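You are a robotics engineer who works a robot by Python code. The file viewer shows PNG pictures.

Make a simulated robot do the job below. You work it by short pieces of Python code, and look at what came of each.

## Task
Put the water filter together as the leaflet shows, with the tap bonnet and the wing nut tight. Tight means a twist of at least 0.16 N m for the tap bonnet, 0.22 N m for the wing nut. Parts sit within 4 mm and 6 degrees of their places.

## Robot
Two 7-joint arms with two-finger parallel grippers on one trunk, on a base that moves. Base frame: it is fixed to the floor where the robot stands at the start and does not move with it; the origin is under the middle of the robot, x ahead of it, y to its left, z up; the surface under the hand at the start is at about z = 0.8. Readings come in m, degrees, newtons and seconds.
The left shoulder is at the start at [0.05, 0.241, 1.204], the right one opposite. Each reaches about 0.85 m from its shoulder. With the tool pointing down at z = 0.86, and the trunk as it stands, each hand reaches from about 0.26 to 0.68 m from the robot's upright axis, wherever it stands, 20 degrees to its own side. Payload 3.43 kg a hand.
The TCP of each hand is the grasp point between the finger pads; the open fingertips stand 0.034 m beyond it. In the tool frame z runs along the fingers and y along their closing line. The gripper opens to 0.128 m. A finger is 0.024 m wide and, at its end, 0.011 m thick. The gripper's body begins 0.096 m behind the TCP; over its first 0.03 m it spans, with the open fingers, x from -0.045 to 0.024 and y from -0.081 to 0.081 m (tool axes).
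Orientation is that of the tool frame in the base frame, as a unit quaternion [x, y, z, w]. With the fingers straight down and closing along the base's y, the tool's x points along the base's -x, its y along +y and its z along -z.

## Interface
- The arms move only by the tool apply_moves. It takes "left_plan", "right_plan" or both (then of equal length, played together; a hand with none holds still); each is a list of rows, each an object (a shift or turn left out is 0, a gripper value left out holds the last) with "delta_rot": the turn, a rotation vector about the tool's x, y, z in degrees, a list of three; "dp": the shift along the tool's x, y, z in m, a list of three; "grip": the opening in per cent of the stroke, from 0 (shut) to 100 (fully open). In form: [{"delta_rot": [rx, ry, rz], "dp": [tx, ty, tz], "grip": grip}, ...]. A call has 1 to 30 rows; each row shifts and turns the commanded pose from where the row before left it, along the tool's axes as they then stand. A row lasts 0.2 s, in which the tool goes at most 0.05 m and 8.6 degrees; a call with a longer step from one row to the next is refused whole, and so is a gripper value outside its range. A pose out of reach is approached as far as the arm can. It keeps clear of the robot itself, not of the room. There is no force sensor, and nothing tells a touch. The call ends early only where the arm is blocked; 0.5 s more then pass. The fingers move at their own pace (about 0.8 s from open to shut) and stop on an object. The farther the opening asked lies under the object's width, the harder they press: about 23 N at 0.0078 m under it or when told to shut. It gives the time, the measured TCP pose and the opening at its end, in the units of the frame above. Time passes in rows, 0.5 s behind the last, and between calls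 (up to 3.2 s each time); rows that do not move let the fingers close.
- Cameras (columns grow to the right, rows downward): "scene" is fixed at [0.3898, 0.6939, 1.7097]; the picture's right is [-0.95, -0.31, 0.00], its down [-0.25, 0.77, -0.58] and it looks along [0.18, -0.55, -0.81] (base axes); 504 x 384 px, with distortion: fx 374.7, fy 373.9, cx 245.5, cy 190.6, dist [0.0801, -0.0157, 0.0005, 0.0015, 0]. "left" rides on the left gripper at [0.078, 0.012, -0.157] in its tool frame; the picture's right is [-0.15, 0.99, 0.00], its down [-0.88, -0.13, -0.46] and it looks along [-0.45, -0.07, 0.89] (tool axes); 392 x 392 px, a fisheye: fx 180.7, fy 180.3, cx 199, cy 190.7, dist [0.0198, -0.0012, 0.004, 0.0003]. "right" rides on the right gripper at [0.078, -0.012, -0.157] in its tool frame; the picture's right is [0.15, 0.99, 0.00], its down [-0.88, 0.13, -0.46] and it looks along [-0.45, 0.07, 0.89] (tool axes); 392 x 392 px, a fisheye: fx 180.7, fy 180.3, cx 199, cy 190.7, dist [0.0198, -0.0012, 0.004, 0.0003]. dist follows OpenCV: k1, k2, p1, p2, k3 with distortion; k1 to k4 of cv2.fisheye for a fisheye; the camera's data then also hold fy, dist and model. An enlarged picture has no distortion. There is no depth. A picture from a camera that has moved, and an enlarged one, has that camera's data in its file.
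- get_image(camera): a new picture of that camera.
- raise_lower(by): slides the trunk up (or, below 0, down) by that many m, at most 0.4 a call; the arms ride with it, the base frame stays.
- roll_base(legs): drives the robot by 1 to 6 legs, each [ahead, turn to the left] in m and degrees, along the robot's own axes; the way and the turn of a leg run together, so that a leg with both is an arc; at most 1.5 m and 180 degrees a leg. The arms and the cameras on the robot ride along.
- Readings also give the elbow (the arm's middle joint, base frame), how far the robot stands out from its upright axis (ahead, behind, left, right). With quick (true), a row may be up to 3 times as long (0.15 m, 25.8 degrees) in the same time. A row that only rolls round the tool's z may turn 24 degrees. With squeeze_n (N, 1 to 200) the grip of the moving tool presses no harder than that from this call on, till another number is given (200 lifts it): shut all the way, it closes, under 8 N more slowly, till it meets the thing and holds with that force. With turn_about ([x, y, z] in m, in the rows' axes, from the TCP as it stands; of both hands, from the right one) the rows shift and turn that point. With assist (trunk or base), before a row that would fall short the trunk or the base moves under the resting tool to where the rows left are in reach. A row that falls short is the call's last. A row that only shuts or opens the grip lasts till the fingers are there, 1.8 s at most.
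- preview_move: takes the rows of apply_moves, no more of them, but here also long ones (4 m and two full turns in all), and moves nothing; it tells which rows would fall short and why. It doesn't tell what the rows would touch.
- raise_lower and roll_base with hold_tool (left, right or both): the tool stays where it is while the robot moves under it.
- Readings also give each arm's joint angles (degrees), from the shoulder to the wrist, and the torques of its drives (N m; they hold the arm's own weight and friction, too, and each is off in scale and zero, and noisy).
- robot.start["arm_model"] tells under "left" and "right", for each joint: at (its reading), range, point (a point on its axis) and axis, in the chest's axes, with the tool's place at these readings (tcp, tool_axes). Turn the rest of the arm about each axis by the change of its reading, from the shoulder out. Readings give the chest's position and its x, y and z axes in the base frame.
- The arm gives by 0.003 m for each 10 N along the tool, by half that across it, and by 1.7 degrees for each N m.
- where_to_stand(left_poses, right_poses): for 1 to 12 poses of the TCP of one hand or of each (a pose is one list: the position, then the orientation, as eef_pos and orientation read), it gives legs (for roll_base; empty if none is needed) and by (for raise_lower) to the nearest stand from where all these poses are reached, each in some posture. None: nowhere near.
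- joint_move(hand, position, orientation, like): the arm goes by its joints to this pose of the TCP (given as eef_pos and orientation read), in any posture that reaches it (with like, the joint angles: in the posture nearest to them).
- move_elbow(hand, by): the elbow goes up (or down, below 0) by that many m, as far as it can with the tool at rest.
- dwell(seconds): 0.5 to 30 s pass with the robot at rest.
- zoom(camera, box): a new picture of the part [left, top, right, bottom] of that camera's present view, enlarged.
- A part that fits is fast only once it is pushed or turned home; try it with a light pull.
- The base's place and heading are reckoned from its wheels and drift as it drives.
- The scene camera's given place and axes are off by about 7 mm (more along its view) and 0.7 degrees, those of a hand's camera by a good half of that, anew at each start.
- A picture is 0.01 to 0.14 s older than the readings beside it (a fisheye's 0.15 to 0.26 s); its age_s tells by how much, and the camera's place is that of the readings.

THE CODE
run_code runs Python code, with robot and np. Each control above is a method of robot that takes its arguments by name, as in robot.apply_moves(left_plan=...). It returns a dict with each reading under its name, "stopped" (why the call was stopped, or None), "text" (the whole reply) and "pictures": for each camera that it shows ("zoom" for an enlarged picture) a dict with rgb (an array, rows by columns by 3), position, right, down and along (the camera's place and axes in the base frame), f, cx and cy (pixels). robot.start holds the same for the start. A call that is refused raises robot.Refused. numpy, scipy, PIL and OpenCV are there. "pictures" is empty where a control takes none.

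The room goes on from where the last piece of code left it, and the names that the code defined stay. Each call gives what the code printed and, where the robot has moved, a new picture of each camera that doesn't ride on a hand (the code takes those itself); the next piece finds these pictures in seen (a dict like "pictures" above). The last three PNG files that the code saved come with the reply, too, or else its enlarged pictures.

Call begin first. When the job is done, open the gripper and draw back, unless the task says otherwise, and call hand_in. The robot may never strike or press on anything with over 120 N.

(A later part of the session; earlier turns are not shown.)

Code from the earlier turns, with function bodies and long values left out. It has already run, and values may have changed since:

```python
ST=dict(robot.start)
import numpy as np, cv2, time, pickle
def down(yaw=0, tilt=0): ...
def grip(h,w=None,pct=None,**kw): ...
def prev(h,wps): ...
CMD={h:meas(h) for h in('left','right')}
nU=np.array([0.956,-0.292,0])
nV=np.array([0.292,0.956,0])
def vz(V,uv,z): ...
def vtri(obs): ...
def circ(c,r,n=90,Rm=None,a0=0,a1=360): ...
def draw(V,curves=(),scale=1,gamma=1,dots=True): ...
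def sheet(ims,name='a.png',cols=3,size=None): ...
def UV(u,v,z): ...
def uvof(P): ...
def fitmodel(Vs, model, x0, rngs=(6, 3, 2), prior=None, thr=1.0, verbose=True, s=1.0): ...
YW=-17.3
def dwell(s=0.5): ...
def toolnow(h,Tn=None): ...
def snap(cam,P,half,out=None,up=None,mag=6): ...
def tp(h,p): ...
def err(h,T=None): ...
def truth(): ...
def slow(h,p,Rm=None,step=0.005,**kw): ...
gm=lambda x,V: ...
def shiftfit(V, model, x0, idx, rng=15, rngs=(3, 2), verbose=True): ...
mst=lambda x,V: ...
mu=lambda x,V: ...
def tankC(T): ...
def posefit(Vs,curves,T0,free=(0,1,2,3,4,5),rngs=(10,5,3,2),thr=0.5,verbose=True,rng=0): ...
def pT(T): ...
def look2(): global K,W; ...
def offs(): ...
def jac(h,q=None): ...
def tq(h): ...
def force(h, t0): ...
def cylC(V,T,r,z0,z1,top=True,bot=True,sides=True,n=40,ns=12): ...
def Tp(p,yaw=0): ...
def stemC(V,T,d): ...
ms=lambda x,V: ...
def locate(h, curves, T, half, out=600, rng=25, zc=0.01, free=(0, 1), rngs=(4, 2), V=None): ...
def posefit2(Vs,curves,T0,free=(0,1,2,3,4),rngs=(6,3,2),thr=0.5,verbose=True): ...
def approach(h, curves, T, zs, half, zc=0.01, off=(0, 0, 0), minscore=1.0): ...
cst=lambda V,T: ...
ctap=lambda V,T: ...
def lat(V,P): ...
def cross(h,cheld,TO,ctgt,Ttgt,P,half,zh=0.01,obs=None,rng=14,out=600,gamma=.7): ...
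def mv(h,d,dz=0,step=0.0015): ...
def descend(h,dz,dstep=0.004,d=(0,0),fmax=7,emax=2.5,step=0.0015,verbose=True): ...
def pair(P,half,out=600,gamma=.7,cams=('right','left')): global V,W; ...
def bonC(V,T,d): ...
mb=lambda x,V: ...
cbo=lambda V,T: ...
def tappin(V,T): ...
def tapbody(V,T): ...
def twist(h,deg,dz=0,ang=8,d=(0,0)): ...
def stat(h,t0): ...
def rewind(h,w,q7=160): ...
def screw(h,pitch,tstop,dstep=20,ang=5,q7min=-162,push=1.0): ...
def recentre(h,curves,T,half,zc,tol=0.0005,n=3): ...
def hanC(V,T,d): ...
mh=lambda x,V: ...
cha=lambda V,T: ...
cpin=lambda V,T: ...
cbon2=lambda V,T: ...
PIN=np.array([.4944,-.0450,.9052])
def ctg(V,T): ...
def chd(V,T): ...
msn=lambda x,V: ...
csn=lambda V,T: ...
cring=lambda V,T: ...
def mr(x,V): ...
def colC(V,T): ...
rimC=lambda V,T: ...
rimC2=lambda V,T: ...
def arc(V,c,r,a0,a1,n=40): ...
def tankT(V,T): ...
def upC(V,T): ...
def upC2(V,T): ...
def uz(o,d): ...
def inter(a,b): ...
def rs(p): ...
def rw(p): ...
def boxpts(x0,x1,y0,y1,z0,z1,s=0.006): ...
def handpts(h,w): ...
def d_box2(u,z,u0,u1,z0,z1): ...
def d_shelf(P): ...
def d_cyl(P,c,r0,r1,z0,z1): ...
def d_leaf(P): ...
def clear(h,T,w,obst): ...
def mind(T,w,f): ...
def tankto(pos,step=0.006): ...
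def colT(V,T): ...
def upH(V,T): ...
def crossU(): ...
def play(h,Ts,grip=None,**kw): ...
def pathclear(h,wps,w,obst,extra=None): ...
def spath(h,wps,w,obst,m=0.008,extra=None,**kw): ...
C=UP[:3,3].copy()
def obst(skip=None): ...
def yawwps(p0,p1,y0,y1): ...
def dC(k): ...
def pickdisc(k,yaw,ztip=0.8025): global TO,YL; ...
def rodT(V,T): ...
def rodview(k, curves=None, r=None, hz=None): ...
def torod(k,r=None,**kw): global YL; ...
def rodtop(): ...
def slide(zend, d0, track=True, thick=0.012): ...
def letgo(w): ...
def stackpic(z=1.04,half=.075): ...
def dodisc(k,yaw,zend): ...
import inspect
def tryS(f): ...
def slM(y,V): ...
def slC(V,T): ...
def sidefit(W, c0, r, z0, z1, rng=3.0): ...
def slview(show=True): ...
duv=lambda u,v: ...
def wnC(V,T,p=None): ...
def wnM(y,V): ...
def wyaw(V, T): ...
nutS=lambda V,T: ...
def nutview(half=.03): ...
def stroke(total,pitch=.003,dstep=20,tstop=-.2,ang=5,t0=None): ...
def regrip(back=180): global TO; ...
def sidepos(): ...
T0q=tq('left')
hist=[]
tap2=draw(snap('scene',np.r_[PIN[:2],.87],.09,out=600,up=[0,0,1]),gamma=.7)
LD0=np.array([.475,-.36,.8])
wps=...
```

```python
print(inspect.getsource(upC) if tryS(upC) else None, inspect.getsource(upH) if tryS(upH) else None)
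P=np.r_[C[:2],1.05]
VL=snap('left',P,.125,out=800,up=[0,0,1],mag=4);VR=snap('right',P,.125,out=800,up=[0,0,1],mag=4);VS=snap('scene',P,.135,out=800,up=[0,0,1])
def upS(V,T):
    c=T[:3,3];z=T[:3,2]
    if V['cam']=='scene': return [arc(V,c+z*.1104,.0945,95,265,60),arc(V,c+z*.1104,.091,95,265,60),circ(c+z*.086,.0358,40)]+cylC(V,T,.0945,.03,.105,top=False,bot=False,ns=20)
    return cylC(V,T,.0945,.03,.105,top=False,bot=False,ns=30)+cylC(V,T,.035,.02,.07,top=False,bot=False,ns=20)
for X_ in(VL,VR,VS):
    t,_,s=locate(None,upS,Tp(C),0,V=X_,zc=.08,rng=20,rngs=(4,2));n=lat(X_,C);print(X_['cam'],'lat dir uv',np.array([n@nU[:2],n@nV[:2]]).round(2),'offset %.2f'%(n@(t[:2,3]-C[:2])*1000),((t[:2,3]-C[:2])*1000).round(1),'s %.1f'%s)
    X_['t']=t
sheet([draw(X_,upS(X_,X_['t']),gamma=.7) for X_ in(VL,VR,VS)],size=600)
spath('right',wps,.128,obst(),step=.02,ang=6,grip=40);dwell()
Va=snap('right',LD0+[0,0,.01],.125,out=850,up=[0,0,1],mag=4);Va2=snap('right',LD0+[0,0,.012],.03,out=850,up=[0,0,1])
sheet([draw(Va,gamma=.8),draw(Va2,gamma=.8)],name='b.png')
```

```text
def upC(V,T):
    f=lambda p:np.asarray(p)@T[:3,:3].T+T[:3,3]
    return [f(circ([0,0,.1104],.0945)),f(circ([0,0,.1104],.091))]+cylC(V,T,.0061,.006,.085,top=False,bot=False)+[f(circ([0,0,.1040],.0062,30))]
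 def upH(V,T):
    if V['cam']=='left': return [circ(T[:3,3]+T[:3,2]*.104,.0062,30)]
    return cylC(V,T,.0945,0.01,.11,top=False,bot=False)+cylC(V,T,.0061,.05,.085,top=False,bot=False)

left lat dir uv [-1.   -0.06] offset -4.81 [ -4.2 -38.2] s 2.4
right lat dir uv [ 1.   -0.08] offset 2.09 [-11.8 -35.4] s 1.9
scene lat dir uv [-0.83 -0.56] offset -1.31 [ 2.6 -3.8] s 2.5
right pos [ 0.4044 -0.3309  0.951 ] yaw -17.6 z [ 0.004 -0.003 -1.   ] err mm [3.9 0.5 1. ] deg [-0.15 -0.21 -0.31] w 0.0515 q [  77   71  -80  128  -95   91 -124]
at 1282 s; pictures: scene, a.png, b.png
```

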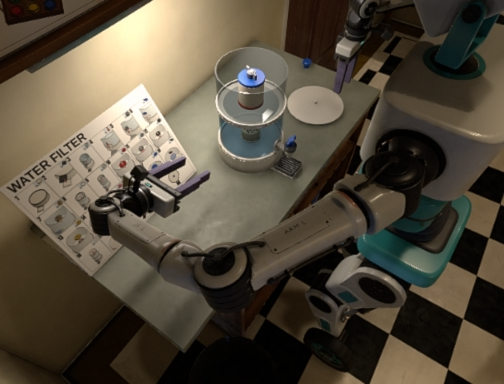

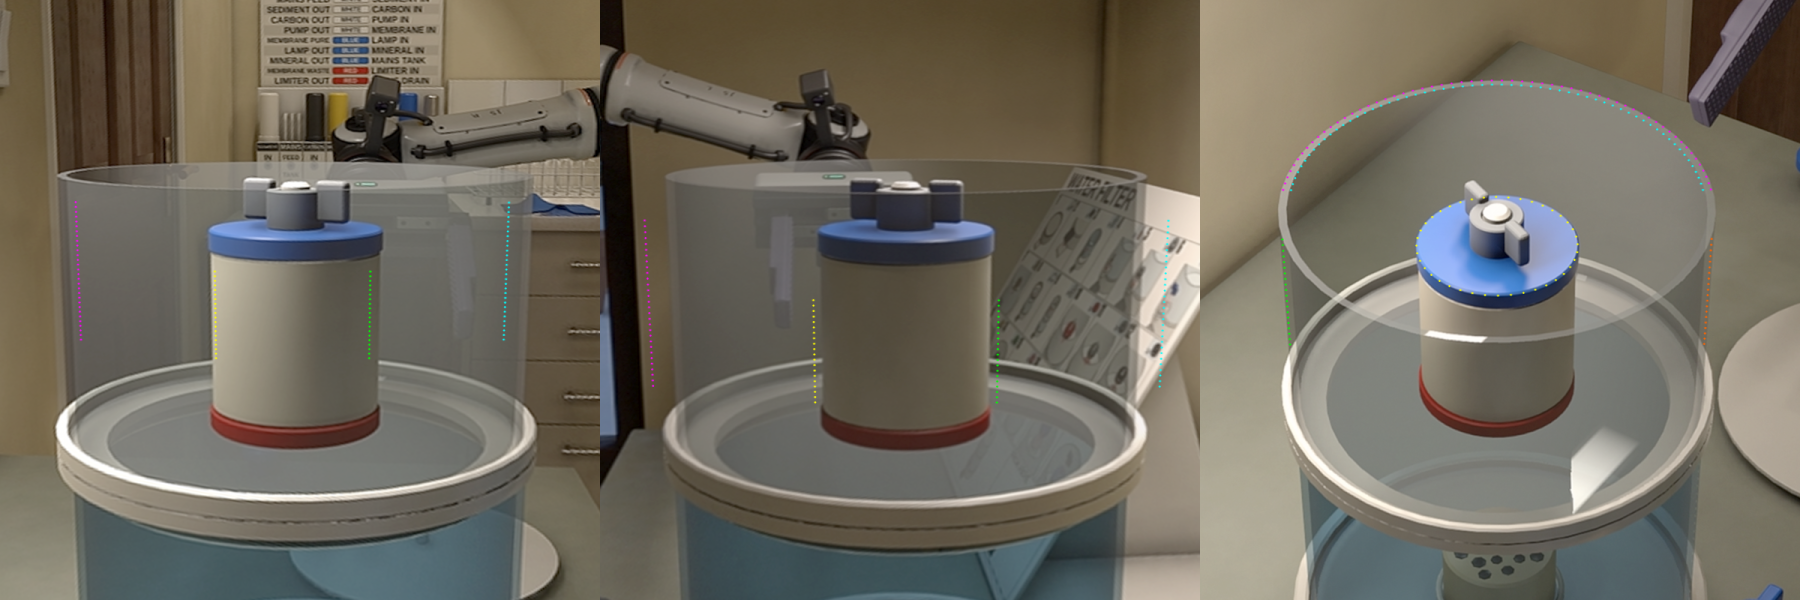

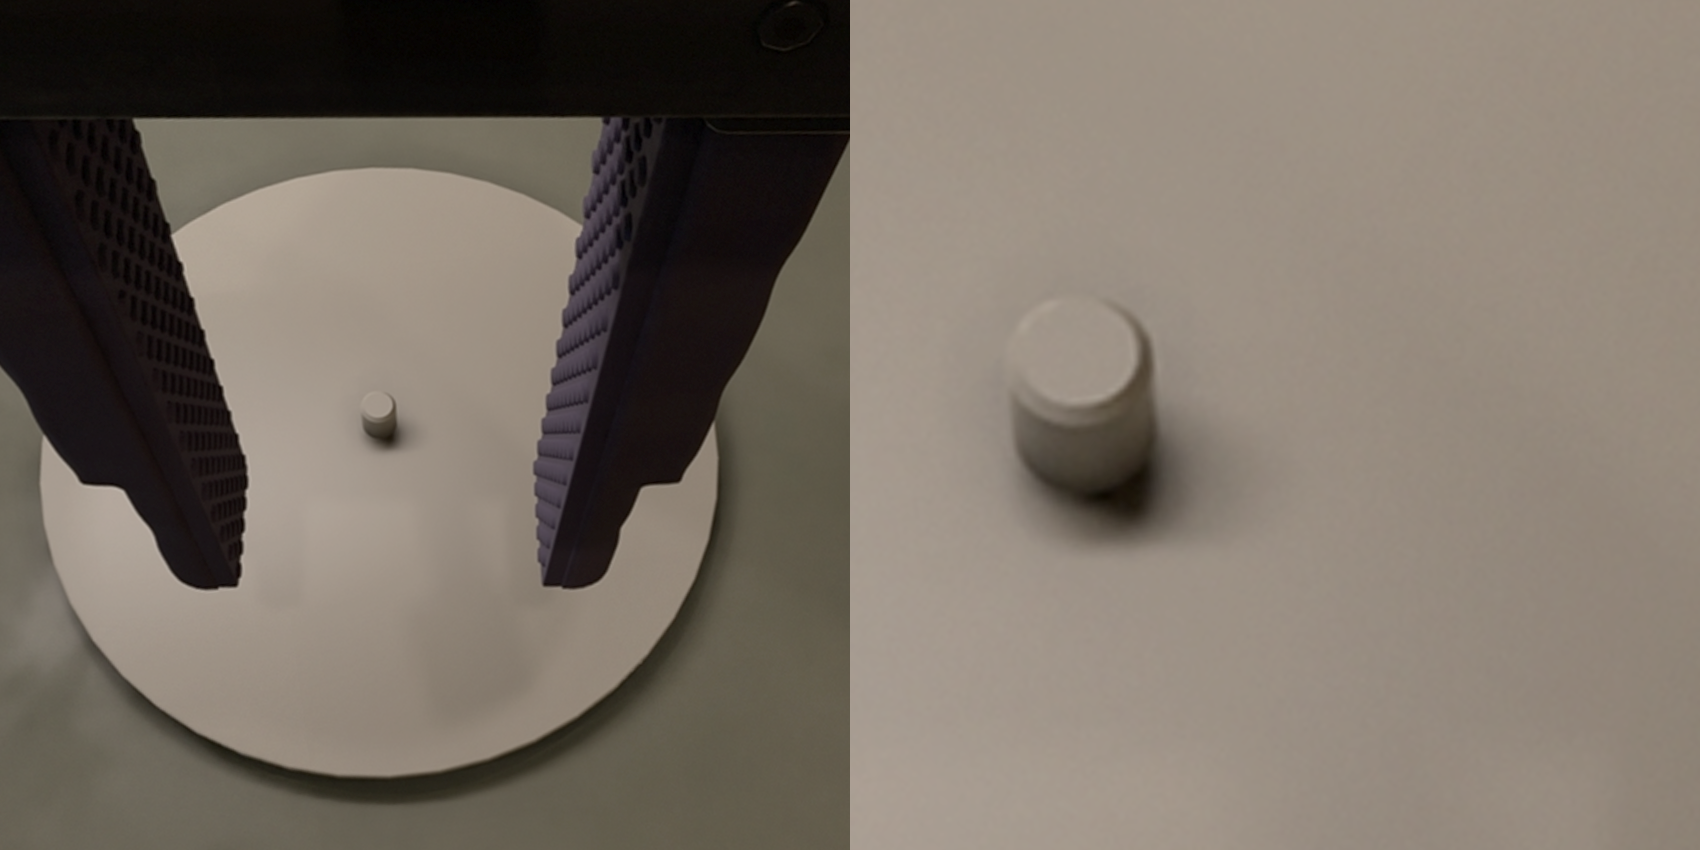

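```python
C0=C.copy();C[:2]=[.6315,-.0895]
p=vz(Va,np.array([380.,428]),.81);print(p)
LD=np.r_[p[:2],.8]
spath('right',[(np.r_[LD[:2],.89],None)],.052,obst(),step=.008);dwell()
Vb=snap('right',LD+[0,0,.01],.125,out=850,up=[0,0,1],mag=4);Vb2=snap('right',LD+[0,0,.014],.02,out=600,up=[0,0,1])
def ldM(y,V):
    c=np.r_[LD[:2]+y[:2]/1000,.81+y[2]/1000];R=.097+y[3]/1000
    return [arc(V,c-[0,0,.001],R,-62,62,50),arc(V,c,R,150,210,30)]
y=fitmodel([Va,Vb],ldM,np.zeros(4),rngs=(14,8,4,2),thr=.5);print(y)
sheet([draw(X_,ldM(y,X_),gamma=.8) for X_ in(Va,Vb)]+[draw(Vb2,gamma=.8)],size=600)
```

```text
[ 0.4761 -0.3478  0.81  ]
right pos [ 0.4789 -0.3501  0.8904] yaw -17.6 z [ 0.004 -0.003 -1.   ] err mm [ 2.8 -2.3  0.4] deg [-0.15 -0.21 -0.31] w 0.0515 q [  72   59  -82  109 -102   85 -130]
  fit [-1.1652  0.3648  0.6308  0.7311] res [['0.21/50', '0.37/30'], ['0.17/50', '1.69/29']]
[-1.1652  0.3648  0.6308  0.7311]
at 1286 s; pictures: scene, a.png
```

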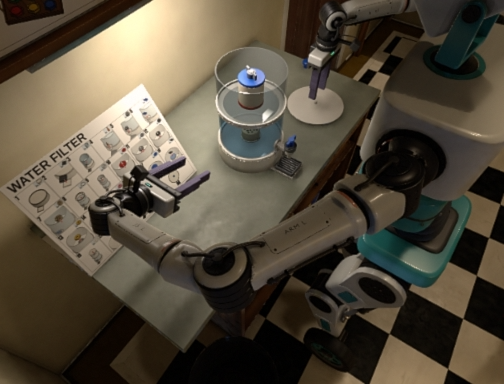

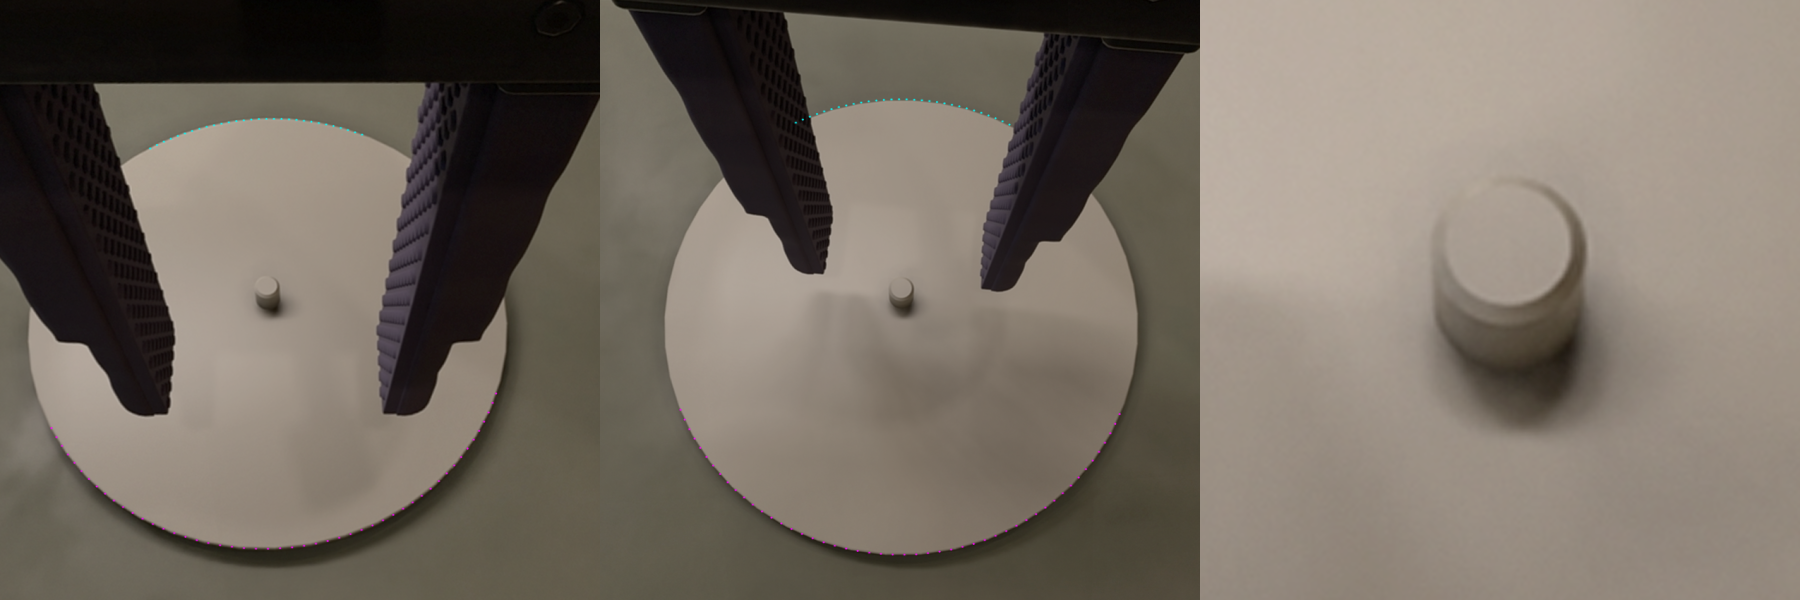

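```python
LD=np.r_[LD[:2]+y[:2]/1000,.8]
pt,res=vtri([(Va2,np.array([230.,350])),(Vb2,np.array([307.,242]))]);print(pt,res)
def pinM(y,V):
    c=np.r_[pt[:2]+y[:2]/1000,0];zt=pt[2]+y[2]/1000;z0=.8106+y[3]/1000
    return [arc(V,c+[0,0,zt],.0041+y[4]/1000,-130,100,30),arc(V,c+[0,0,z0],.005,-60,60,14)]+cylC(V,Tp(c),.005,z0+.001,zt-.002,top=False,bot=False)
yp=fitmodel([Va2,Vb2],pinM,np.zeros(5),rngs=(14,8,5,3),thr=.3);print(yp,pt[2]+yp[2]/1000,.8106+yp[3]/1000)
Vs_=snap('scene',np.r_[LD[:2],.812],.03,out=600,up=[0,0,1])
sheet([draw(X_,pinM(yp,X_),gamma=.8) for X_ in(Va2,Vb2,Vs_)],size=600)
```

```text
[ 0.4741 -0.3472  0.8289] [0.07 0.07]
  fit [ 0.2328 -0.0002 -0.0517 -0.4967  0.242 ] res [['0.59/24', '0.91/14', '0.74/10', '2.48/7'], ['0.78/22', '1.24/7', '-', '1.53/12']]
[ 0.2328 -0.0002 -0.0517 -0.4967  0.242 ] 0.8288274856629372 0.8101033032988386
at 1286 s; pictures: a.png
```

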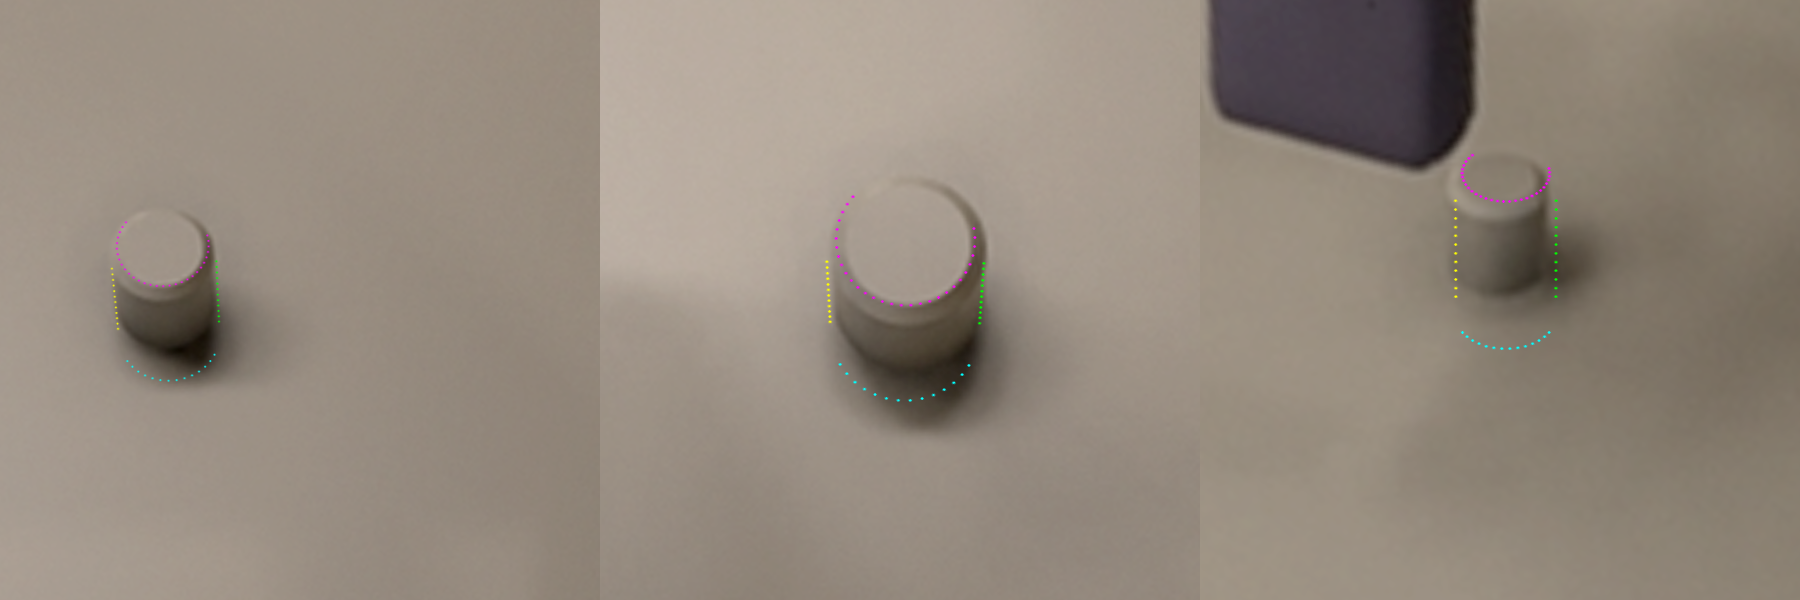

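```python
def pinM2(y,V):
    c=np.r_[pt[:2],0];return [arc(V,c+[0,0,.817+y[0]/1000],.0046,-60,60,14)]
print(fitmodel([Va2,Vb2,Vs_],pinM2,np.zeros(1),rngs=(8,5,3),thr=.3))
def ldC(V,T):
    c=T[:3,3];z=T[:3,2]
    return [arc(V,c+z*.0096,.0977,-100,100,80),circ(c+z*.0289,.0042,24)]
LT=Tp(LD)
grip('right',w=.024)
Ts,V,ims,d=approach('right',ldC,LT,[.878,.868],.12,zc=.01,minscore=1.2)
mv('right',d*.7,.858-V['tool'][2,3],step=.002)
T2,V=recentre('right',ldC,Ts,.12,.01,tol=.0004,n=4)
ok=descend('right',.010,dstep=.001,fmax=2.5,emax=1.5);print(ok)
V2=snap('right',np.r_[LD[:2],.824],.025,out=600,up=[0,0,1]);Vs_=snap('scene',np.r_[LD[:2],.825],.03,out=600,up=[0,0,1])
sheet([draw(V,ldC(V,T2),gamma=.8),draw(V2,gamma=.7),draw(Vs_,gamma=.7)],size=600)
```

```text
fit [-0.137] res [['1.67/9'], ['1.54/10'], ['0.70/5']]
[-0.137]
right width 0.0239
  z 0.8786 part [ 0.475  -0.3475  0.8   ] part-tool mm [-3.3  0.9] score 3.3
  z 0.8673 part [ 0.4754 -0.3475  0.8   ] part-tool mm [0.4 0.4] score 3.2
  part [ 0.4753 -0.3474  0.8   ] part-tool [ 0.  -0.8] tool z 0.8587 score 3.2
  part [ 0.4748 -0.3474  0.8   ] part-tool [-0.3  0.8] tool z 0.8580 score 3.2
  part [ 0.4749 -0.3479  0.8   ] part-tool [-0.1 -0.3] tool z 0.8584 score 3.2
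  down 1.0 z 0.8566 err [ 2.1 -0.4 -1.1] [-0.2 -0.2 -0.2] F [ 2.7  0.3 -2.1]
  down 2.0 z 0.8551 err [ 1.6 -0.9 -1.6] [-0.2 -0.2 -0.3] F [ 1.3 -0.2 -1. ]
  down 3.0 z 0.8543 err [ 2.2  0.1 -1.3] [-0.2 -0.2 -0.4] F [ 3.1 -0.4 -2.7]
  down 4.0 z 0.8543 err [ 2.2  0.  -0.3] [-0.2 -0.2 -0.4] F [ 3.9  0.7 -3.7]
  down 5.0 z 0.8524 err [ 2.1 -0.6 -1.2] [-0.2 -0.3 -0.3] F [ 3.4 -0.9 -3.6]
  down 6.0 z 0.8512 err [ 2.2 -0.3 -1.5] [-0.3 -0.3 -0.3] F [ 3.  -0.2 -2.8]
  down 7.0 z 0.8506 err [ 1.2 -0.7 -1.1] [-0.2 -0.3 -0.3] F [ 2.9  0.9 -2. ]
  down 8.0 z 0.8499 err [ 2.  -0.7 -0.7] [-0.2 -0.3 -0.4] F [ 3.5  0.8 -3.1]
  down 9.0 z 0.8491 err [ 2.  -1.3 -0.6] [-0.2 -0.2 -0.4] F [ 2.  -0.8 -2.8]
  down 10.0 z 0.8477 err [ 1.8 -0.1 -1. ] [-0.2 -0.2 -0.3] F [ 4.4 -0.1 -4.2]
True
at 1304 s; pictures: scene, a.png
```

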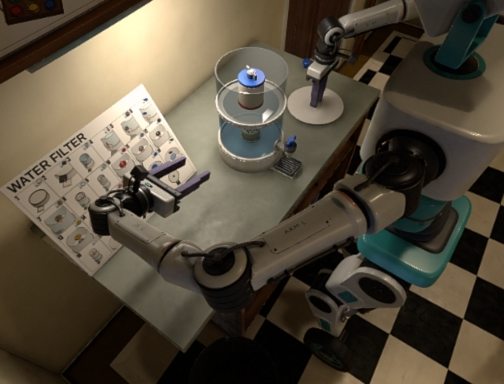

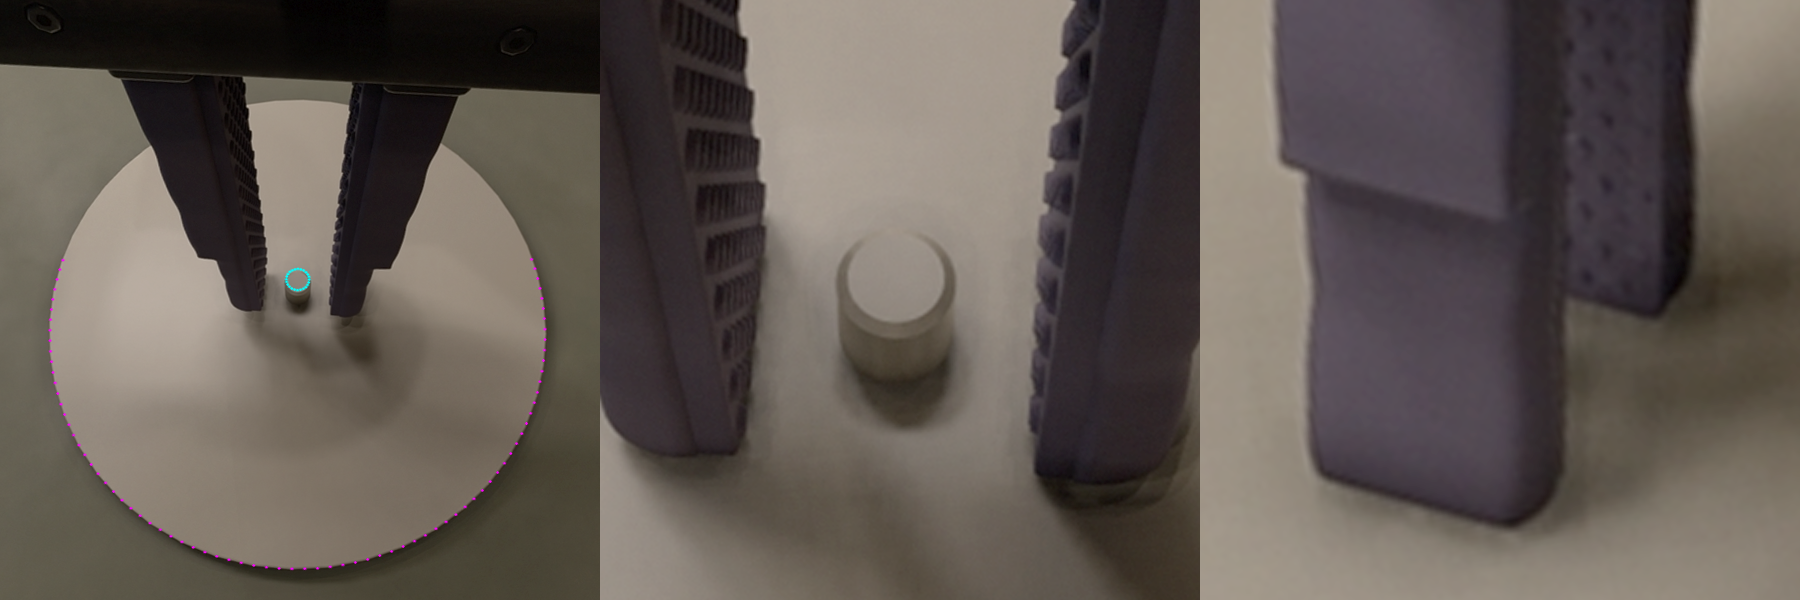

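```python
ok=descend('right',.007,dstep=.001,fmax=1.5,emax=1.3);print(ok)
V2=snap('right',np.r_[LD[:2],.824],.025,out=600,up=[0,0,1]);Vs_=snap('scene',np.r_[LD[:2],.825],.03,out=600,up=[0,0,1]);Vl=snap('left',np.r_[LD[:2],.82],.05,out=600,up=[0,0,1])
sheet([draw(V2,gamma=.7),draw(Vs_,gamma=.7),draw(Vl,gamma=.7)],size=600)
```

```text
down 1.0 z 0.8475 err [ 2.1 -0.3 -0.1] [-0.1 -0.2 -0.3] F [-1.2 -0.3  2.5]
  down 2.0 z 0.8475 err [ 2.1 -0.2  0.9] [-0.1 -0.2 -0.3] F [-1.4 -0.1  4.2]
False
at 1305 s; pictures: scene, a.png
```

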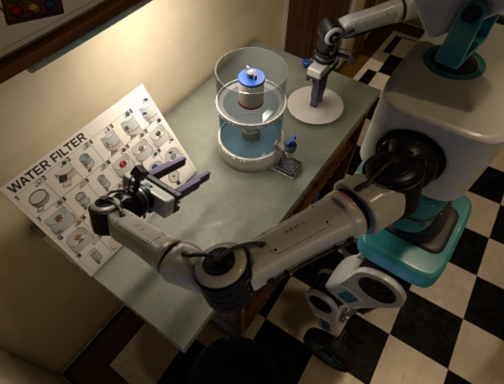

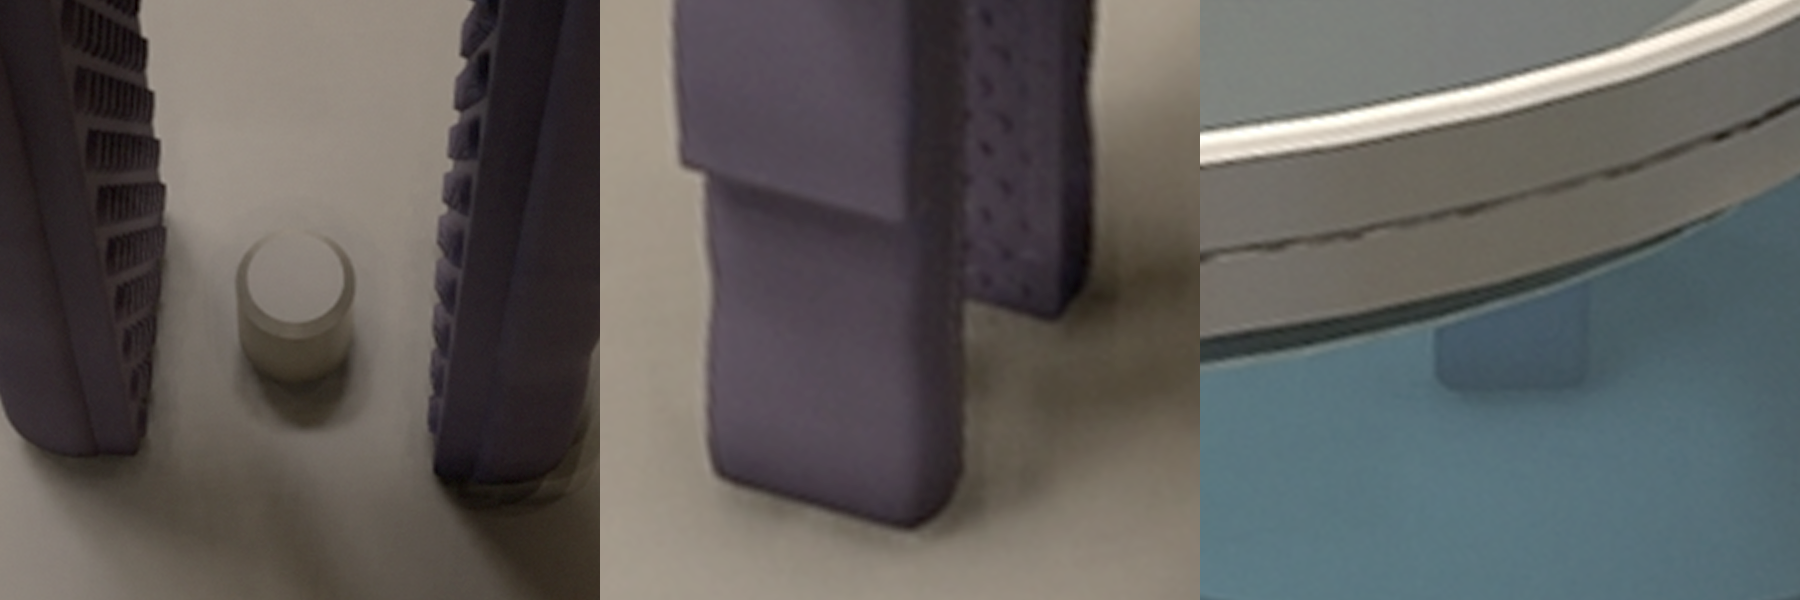

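```python
mv('right',[0,0],.0035)
T2,V=recentre('right',ldC,Ts,.12,.01,tol=.0005,n=3)
print('tool z',V['tool'][2,3])
grip('right',w=.015);grip('right',pct=0);dwell();print(ST['right_width'],err('right'))
assert .005<ST['right_width']<.012
T2,V,scor=locate('right',ldC,T2,.12,zc=.01,rng=20);TO=np.linalg.inv(V['tool'])@T2;t0=tq('right')
slow('right',CMD['right'][:3,3]+[0,0,.015],step=.002,quiet=True);dwell()
Th=toolnow('right')@TO;print('in hand',TO[:3,3],pT(Th),force('right',t0))
V=snap('right',Th[:3,3]+[0,0,.01],.12,out=700,up=[0,0,1],mag=4);Vs_=snap('scene',Th[:3,3]+[0,0,.01],.12,out=700,up=[0,0,1])
sheet([draw(V,ldC(V,Th),gamma=.8),draw(Vs_,[circ(Th[:3,3]+[0,0,.0096],.0977)],gamma=.8)])
```

```text
part [ 0.4749 -0.3474  0.8   ] part-tool [ 0.6 -0.5] tool z 0.8498 score 3.1
  part [ 0.4744 -0.3478  0.8   ] part-tool [-0.7 -0. ] tool z 0.8493 score 3.2
  part [ 0.4744 -0.3477  0.8   ] part-tool [-0.6  0. ] tool z 0.8493 score 3.1
tool z 0.8493241352212275
right width 0.0148
right width 0.0095
0.0095 (array([ 2.2213, -1.1372, -0.5775]), array([-0.1641, -0.285 , -0.2901]))
in hand [-0.     -0.      0.0496] p [ 0.4743 -0.3477  0.8152] yaw -0.03 tilt [0.05 0.09] [-0.4893  0.0899 -0.8234]
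at 1314 s; pictures: scene, a.png
```

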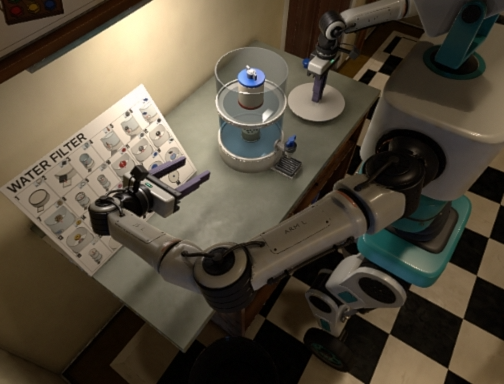

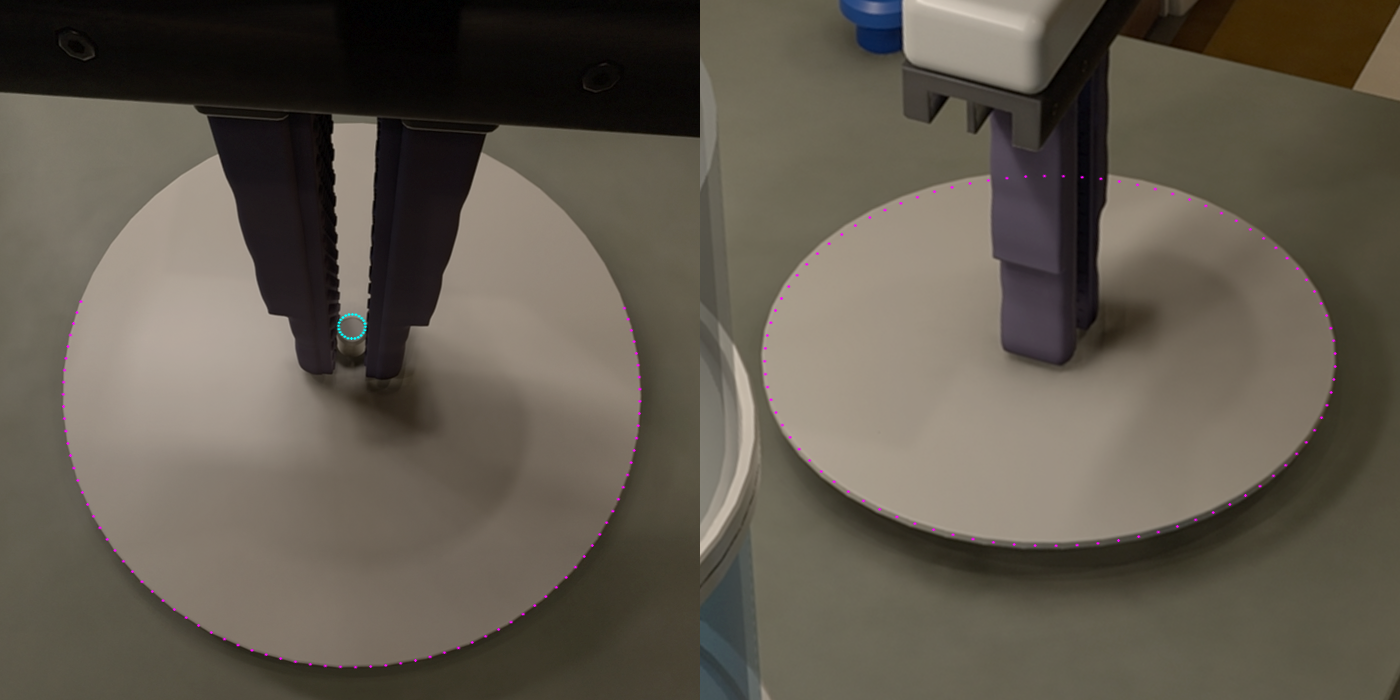

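```python
ex=np.vstack([circ(TO[:3,3],.098,40),circ(TO[:3,3],.05,20)])
zc=1.128+TO[2,3];p0=CMD['right'][:3,3]
wps=[(np.r_[p0[:2],1.10],None),(UV(.57,-.17,zc),None),(np.r_[C[:2],zc],None)]
spath('right',wps,.01,obst(),extra=ex,step=.012);dwell()
Th=toolnow('right')@TO;mv('right',C[:2]-Th[:2,3],1.115-Th[2,3],step=.002)
Th=toolnow('right')@TO;print(pT(Th),ST['right_width'])
P=np.r_[C[:2],1.10]
VL=snap('left',P,.115,out=900,up=[0,0,1],mag=4);VS=snap('scene',P,.115,out=900,up=[0,0,1])
sheet([draw(VL,gamma=.7),draw(VS,[circ(Th[:3,3]+[0,0,.0096],.0977)],gamma=.7)])
```

```text
right pos [ 0.6366 -0.092   1.179 ] yaw -17.6 z [ 0.004 -0.003 -1.   ] err mm [ 5.1 -2.5  1.4] deg [-0.15 -0.21 -0.31] w 0.0095 q [ 116    1  -92   57  -68  102 -122]
p [ 0.6306 -0.0879  1.1146] yaw -0.12 tilt [0.09 0.06] 0.0095
at 1328 s; pictures: scene, a.png
```

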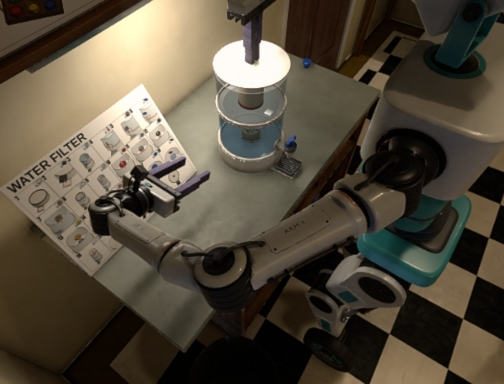

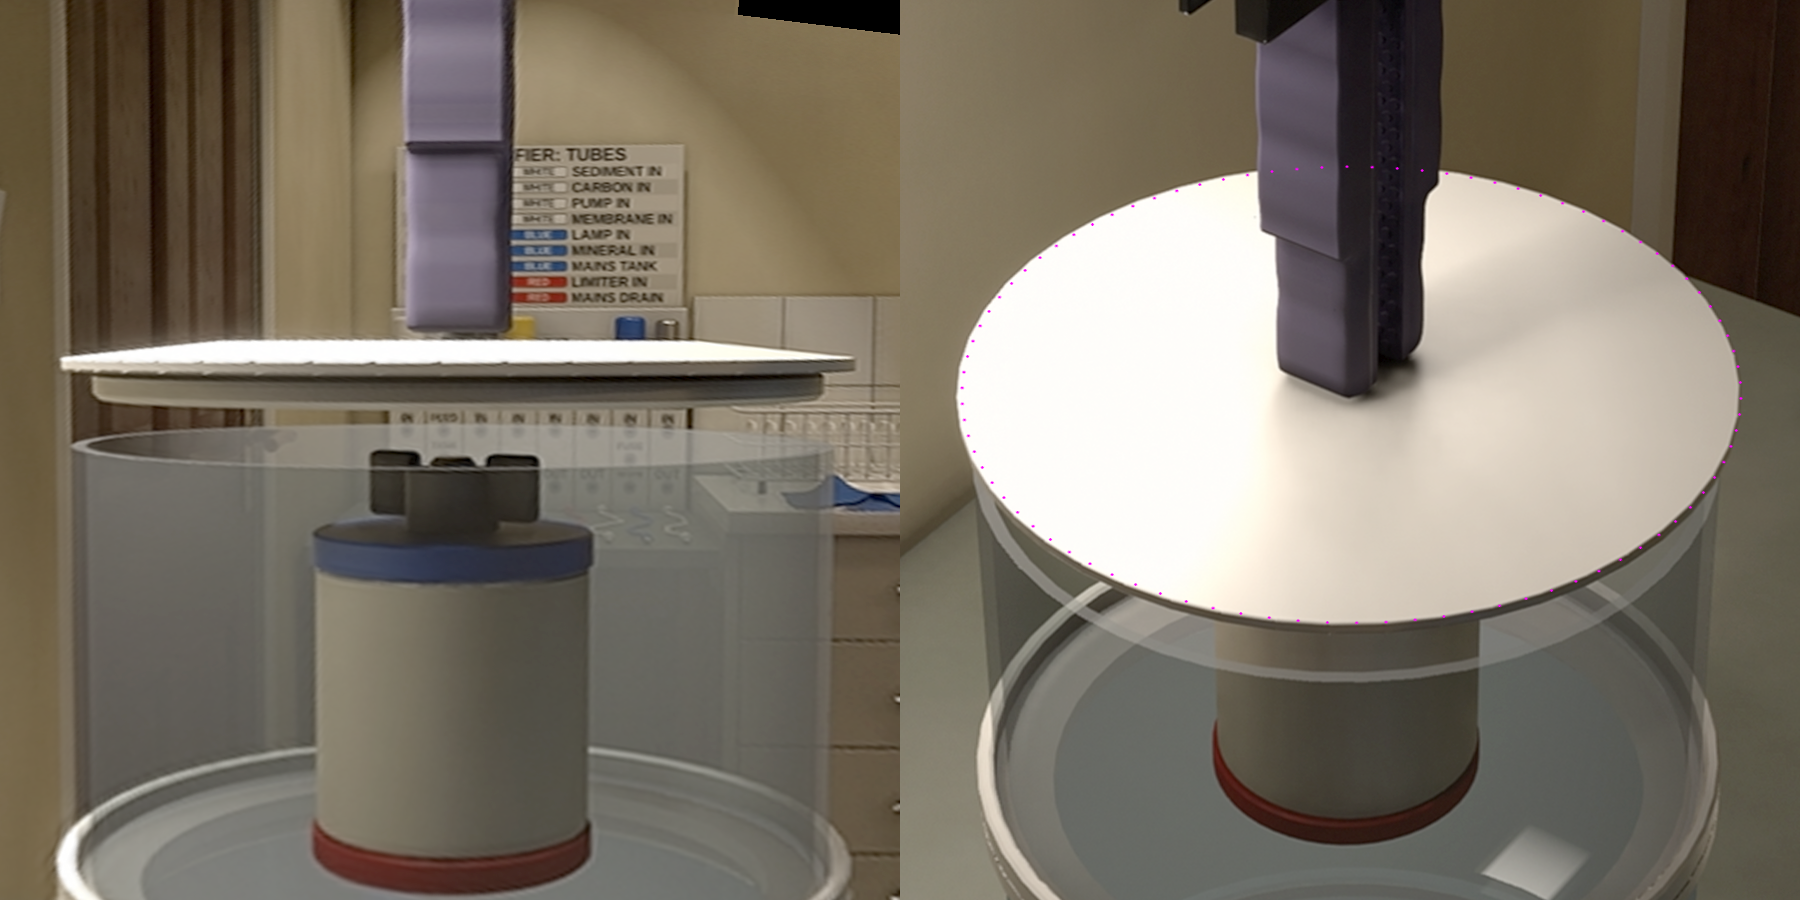

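```python
def lidview():
    P=np.r_[C[:2],1.10];Th=toolnow('right')@TO;zb=Th[2,3]
    VL=snap('left',P,.108,out=900,up=[0,0,1],mag=6);VS=snap('scene',P,.108,out=900,up=[0,0,1])
    st,c1=sidefit(VL,C,.0945,1.075,1.10,rng=4);sl,c2=sidefit(VL,C,.0977,zb+.0085,zb+.0105,rng=5);sp,c3=sidefit(VL,C,.0902,zb+.0025,zb+.0065,rng=5);sn,c4=sidefit(VL,C,.012,1.080,1.083,rng=4)
    lc=lambda V,T:[arc(V,T[:3,3]+[0,0,.0096],.0977,-135,-45,40),arc(V,T[:3,3]+[0,0,.0096],.0977,45,135,40)]
    a,_,_=locate(None,lc,Th,0,V=VS,zc=.01,rng=0,rngs=(6,4,2))
    ts,c5=sidefit(VS,C,.0945,1.045,1.085,rng=5);ss,c6=sidefit(VS,C,.035,1.008,1.03,rng=5)
    n1=lat(VL,C);n2=lat(VS,C);ls=n2@(a[:2,3]-C[:2])*1000
    d=np.linalg.solve(np.array([n1,n2]),np.array([st-(sl+sp)/2,ts-ls])/1000)
    print('  zb %.4f left: tank %.1f nut %.1f lid %.1f lip %.1f | scene: tank %.1f sleeve %.1f lid %.1f -> d uv'%(zb,st,sn,sl,sp,ts,ss,ls),(np.array([d@nU[:2],d@nV[:2]])*1000).round(1))
    return d,[draw(VL,c1+c2+c3+c4,gamma=.7),draw(VS,lc(VS,a)+c5+c6,gamma=.7)]
mv('right',duv(1.2,-1.1),-.007)
d,ims=lidview();sheet(ims)
```

```text
zb 1.1076 left: tank -1.1 nut -1.0 lid -0.9 lip -0.9 | scene: tank -0.7 sleeve -0.6 lid -0.2 -> d uv [0.2 0.7]
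at 1329 s; pictures: scene, a.png
```

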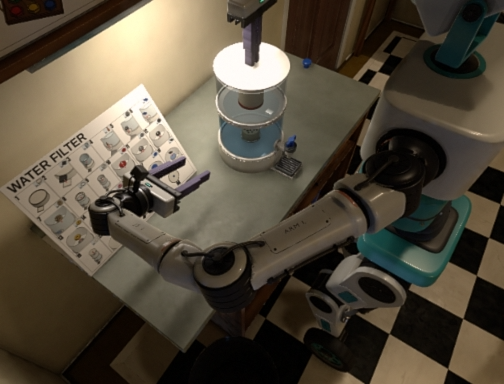

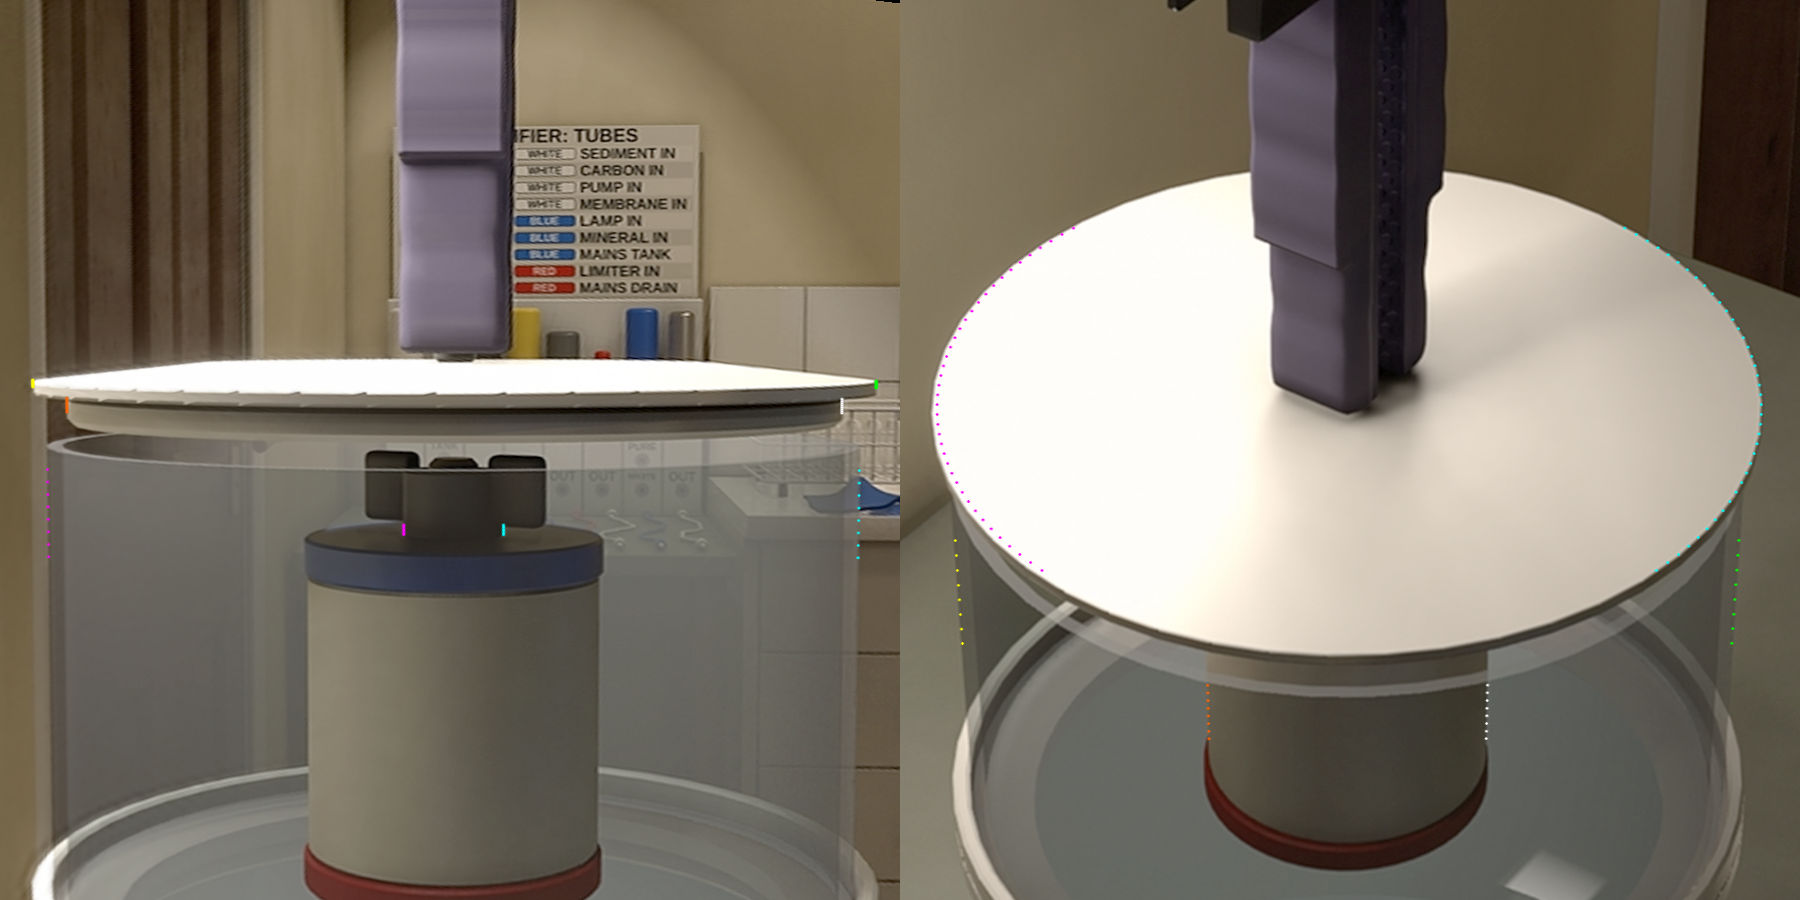

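```python
ok=descend('right',.018,dstep=.0015,d=duv(.2,0),fmax=2.5,emax=1.8);print(ok,(toolnow('right')@TO)[:3,3])
P=np.r_[C[:2],1.10];VL=snap('left',P,.108,out=900,up=[0,0,1],mag=6);VS=snap('scene',P,.108,out=900,up=[0,0,1])
sheet([draw(VL,gamma=.7),draw(VS,gamma=.7)])
```

```text
down 1.5 z 1.1546 err [ 4.1 -0.4 -0.5] [-0.1 -0.3 -0.4] F [-0.4  0.9 -0.3]
  down 3.0 z 1.1532 err [ 3.8 -0.2 -0.4] [-0.2 -0.2 -0.3] F [-1.3  0.5 -0. ]
  down 4.5 z 1.1518 err [ 3.4 -0.7 -0.3] [-0.3 -0.2 -0.4] F [ 0.1 -0.1 -0.3]
  down 6.0 z 1.1502 err [ 2.8 -1.  -0.4] [-0.2 -0.3 -0.3] F [ 0.5  1.2 -0.4]
  down 7.5 z 1.1479 err [ 3.4 -1.2 -1.2] [-0.2 -0.1 -0.3] F [ 0.6  1.4 -1.5]
  down 9.0 z 1.1471 err [ 3.  -0.  -0.5] [-0.2 -0.2 -0.3] F [ 1.5 -0.3 -0.6]
  down 10.5 z 1.1452 err [ 3.6 -1.  -0.8] [-0.2 -0.2 -0.2] F [-0.9  0.6 -0.1]
  down 12.0 z 1.1452 err [ 3.7 -1.1  0.6] [-0.2 -0.3 -0.2] F [0.4 1.4 0.7]
  down 13.5 z 1.1453 err [ 3.9 -0.7  2.2] [-0.3 -0.3 -0.3] F [4.9 0.7 3.2]
  down 15.0 z 1.1449 err [ 3.9 -0.8  3.3] [-0.3 -0.3 -0.3] F [1.9 0.9 6.5]
False [ 0.6317 -0.0892  1.0953]
at 1340 s; pictures: scene, a.png
```

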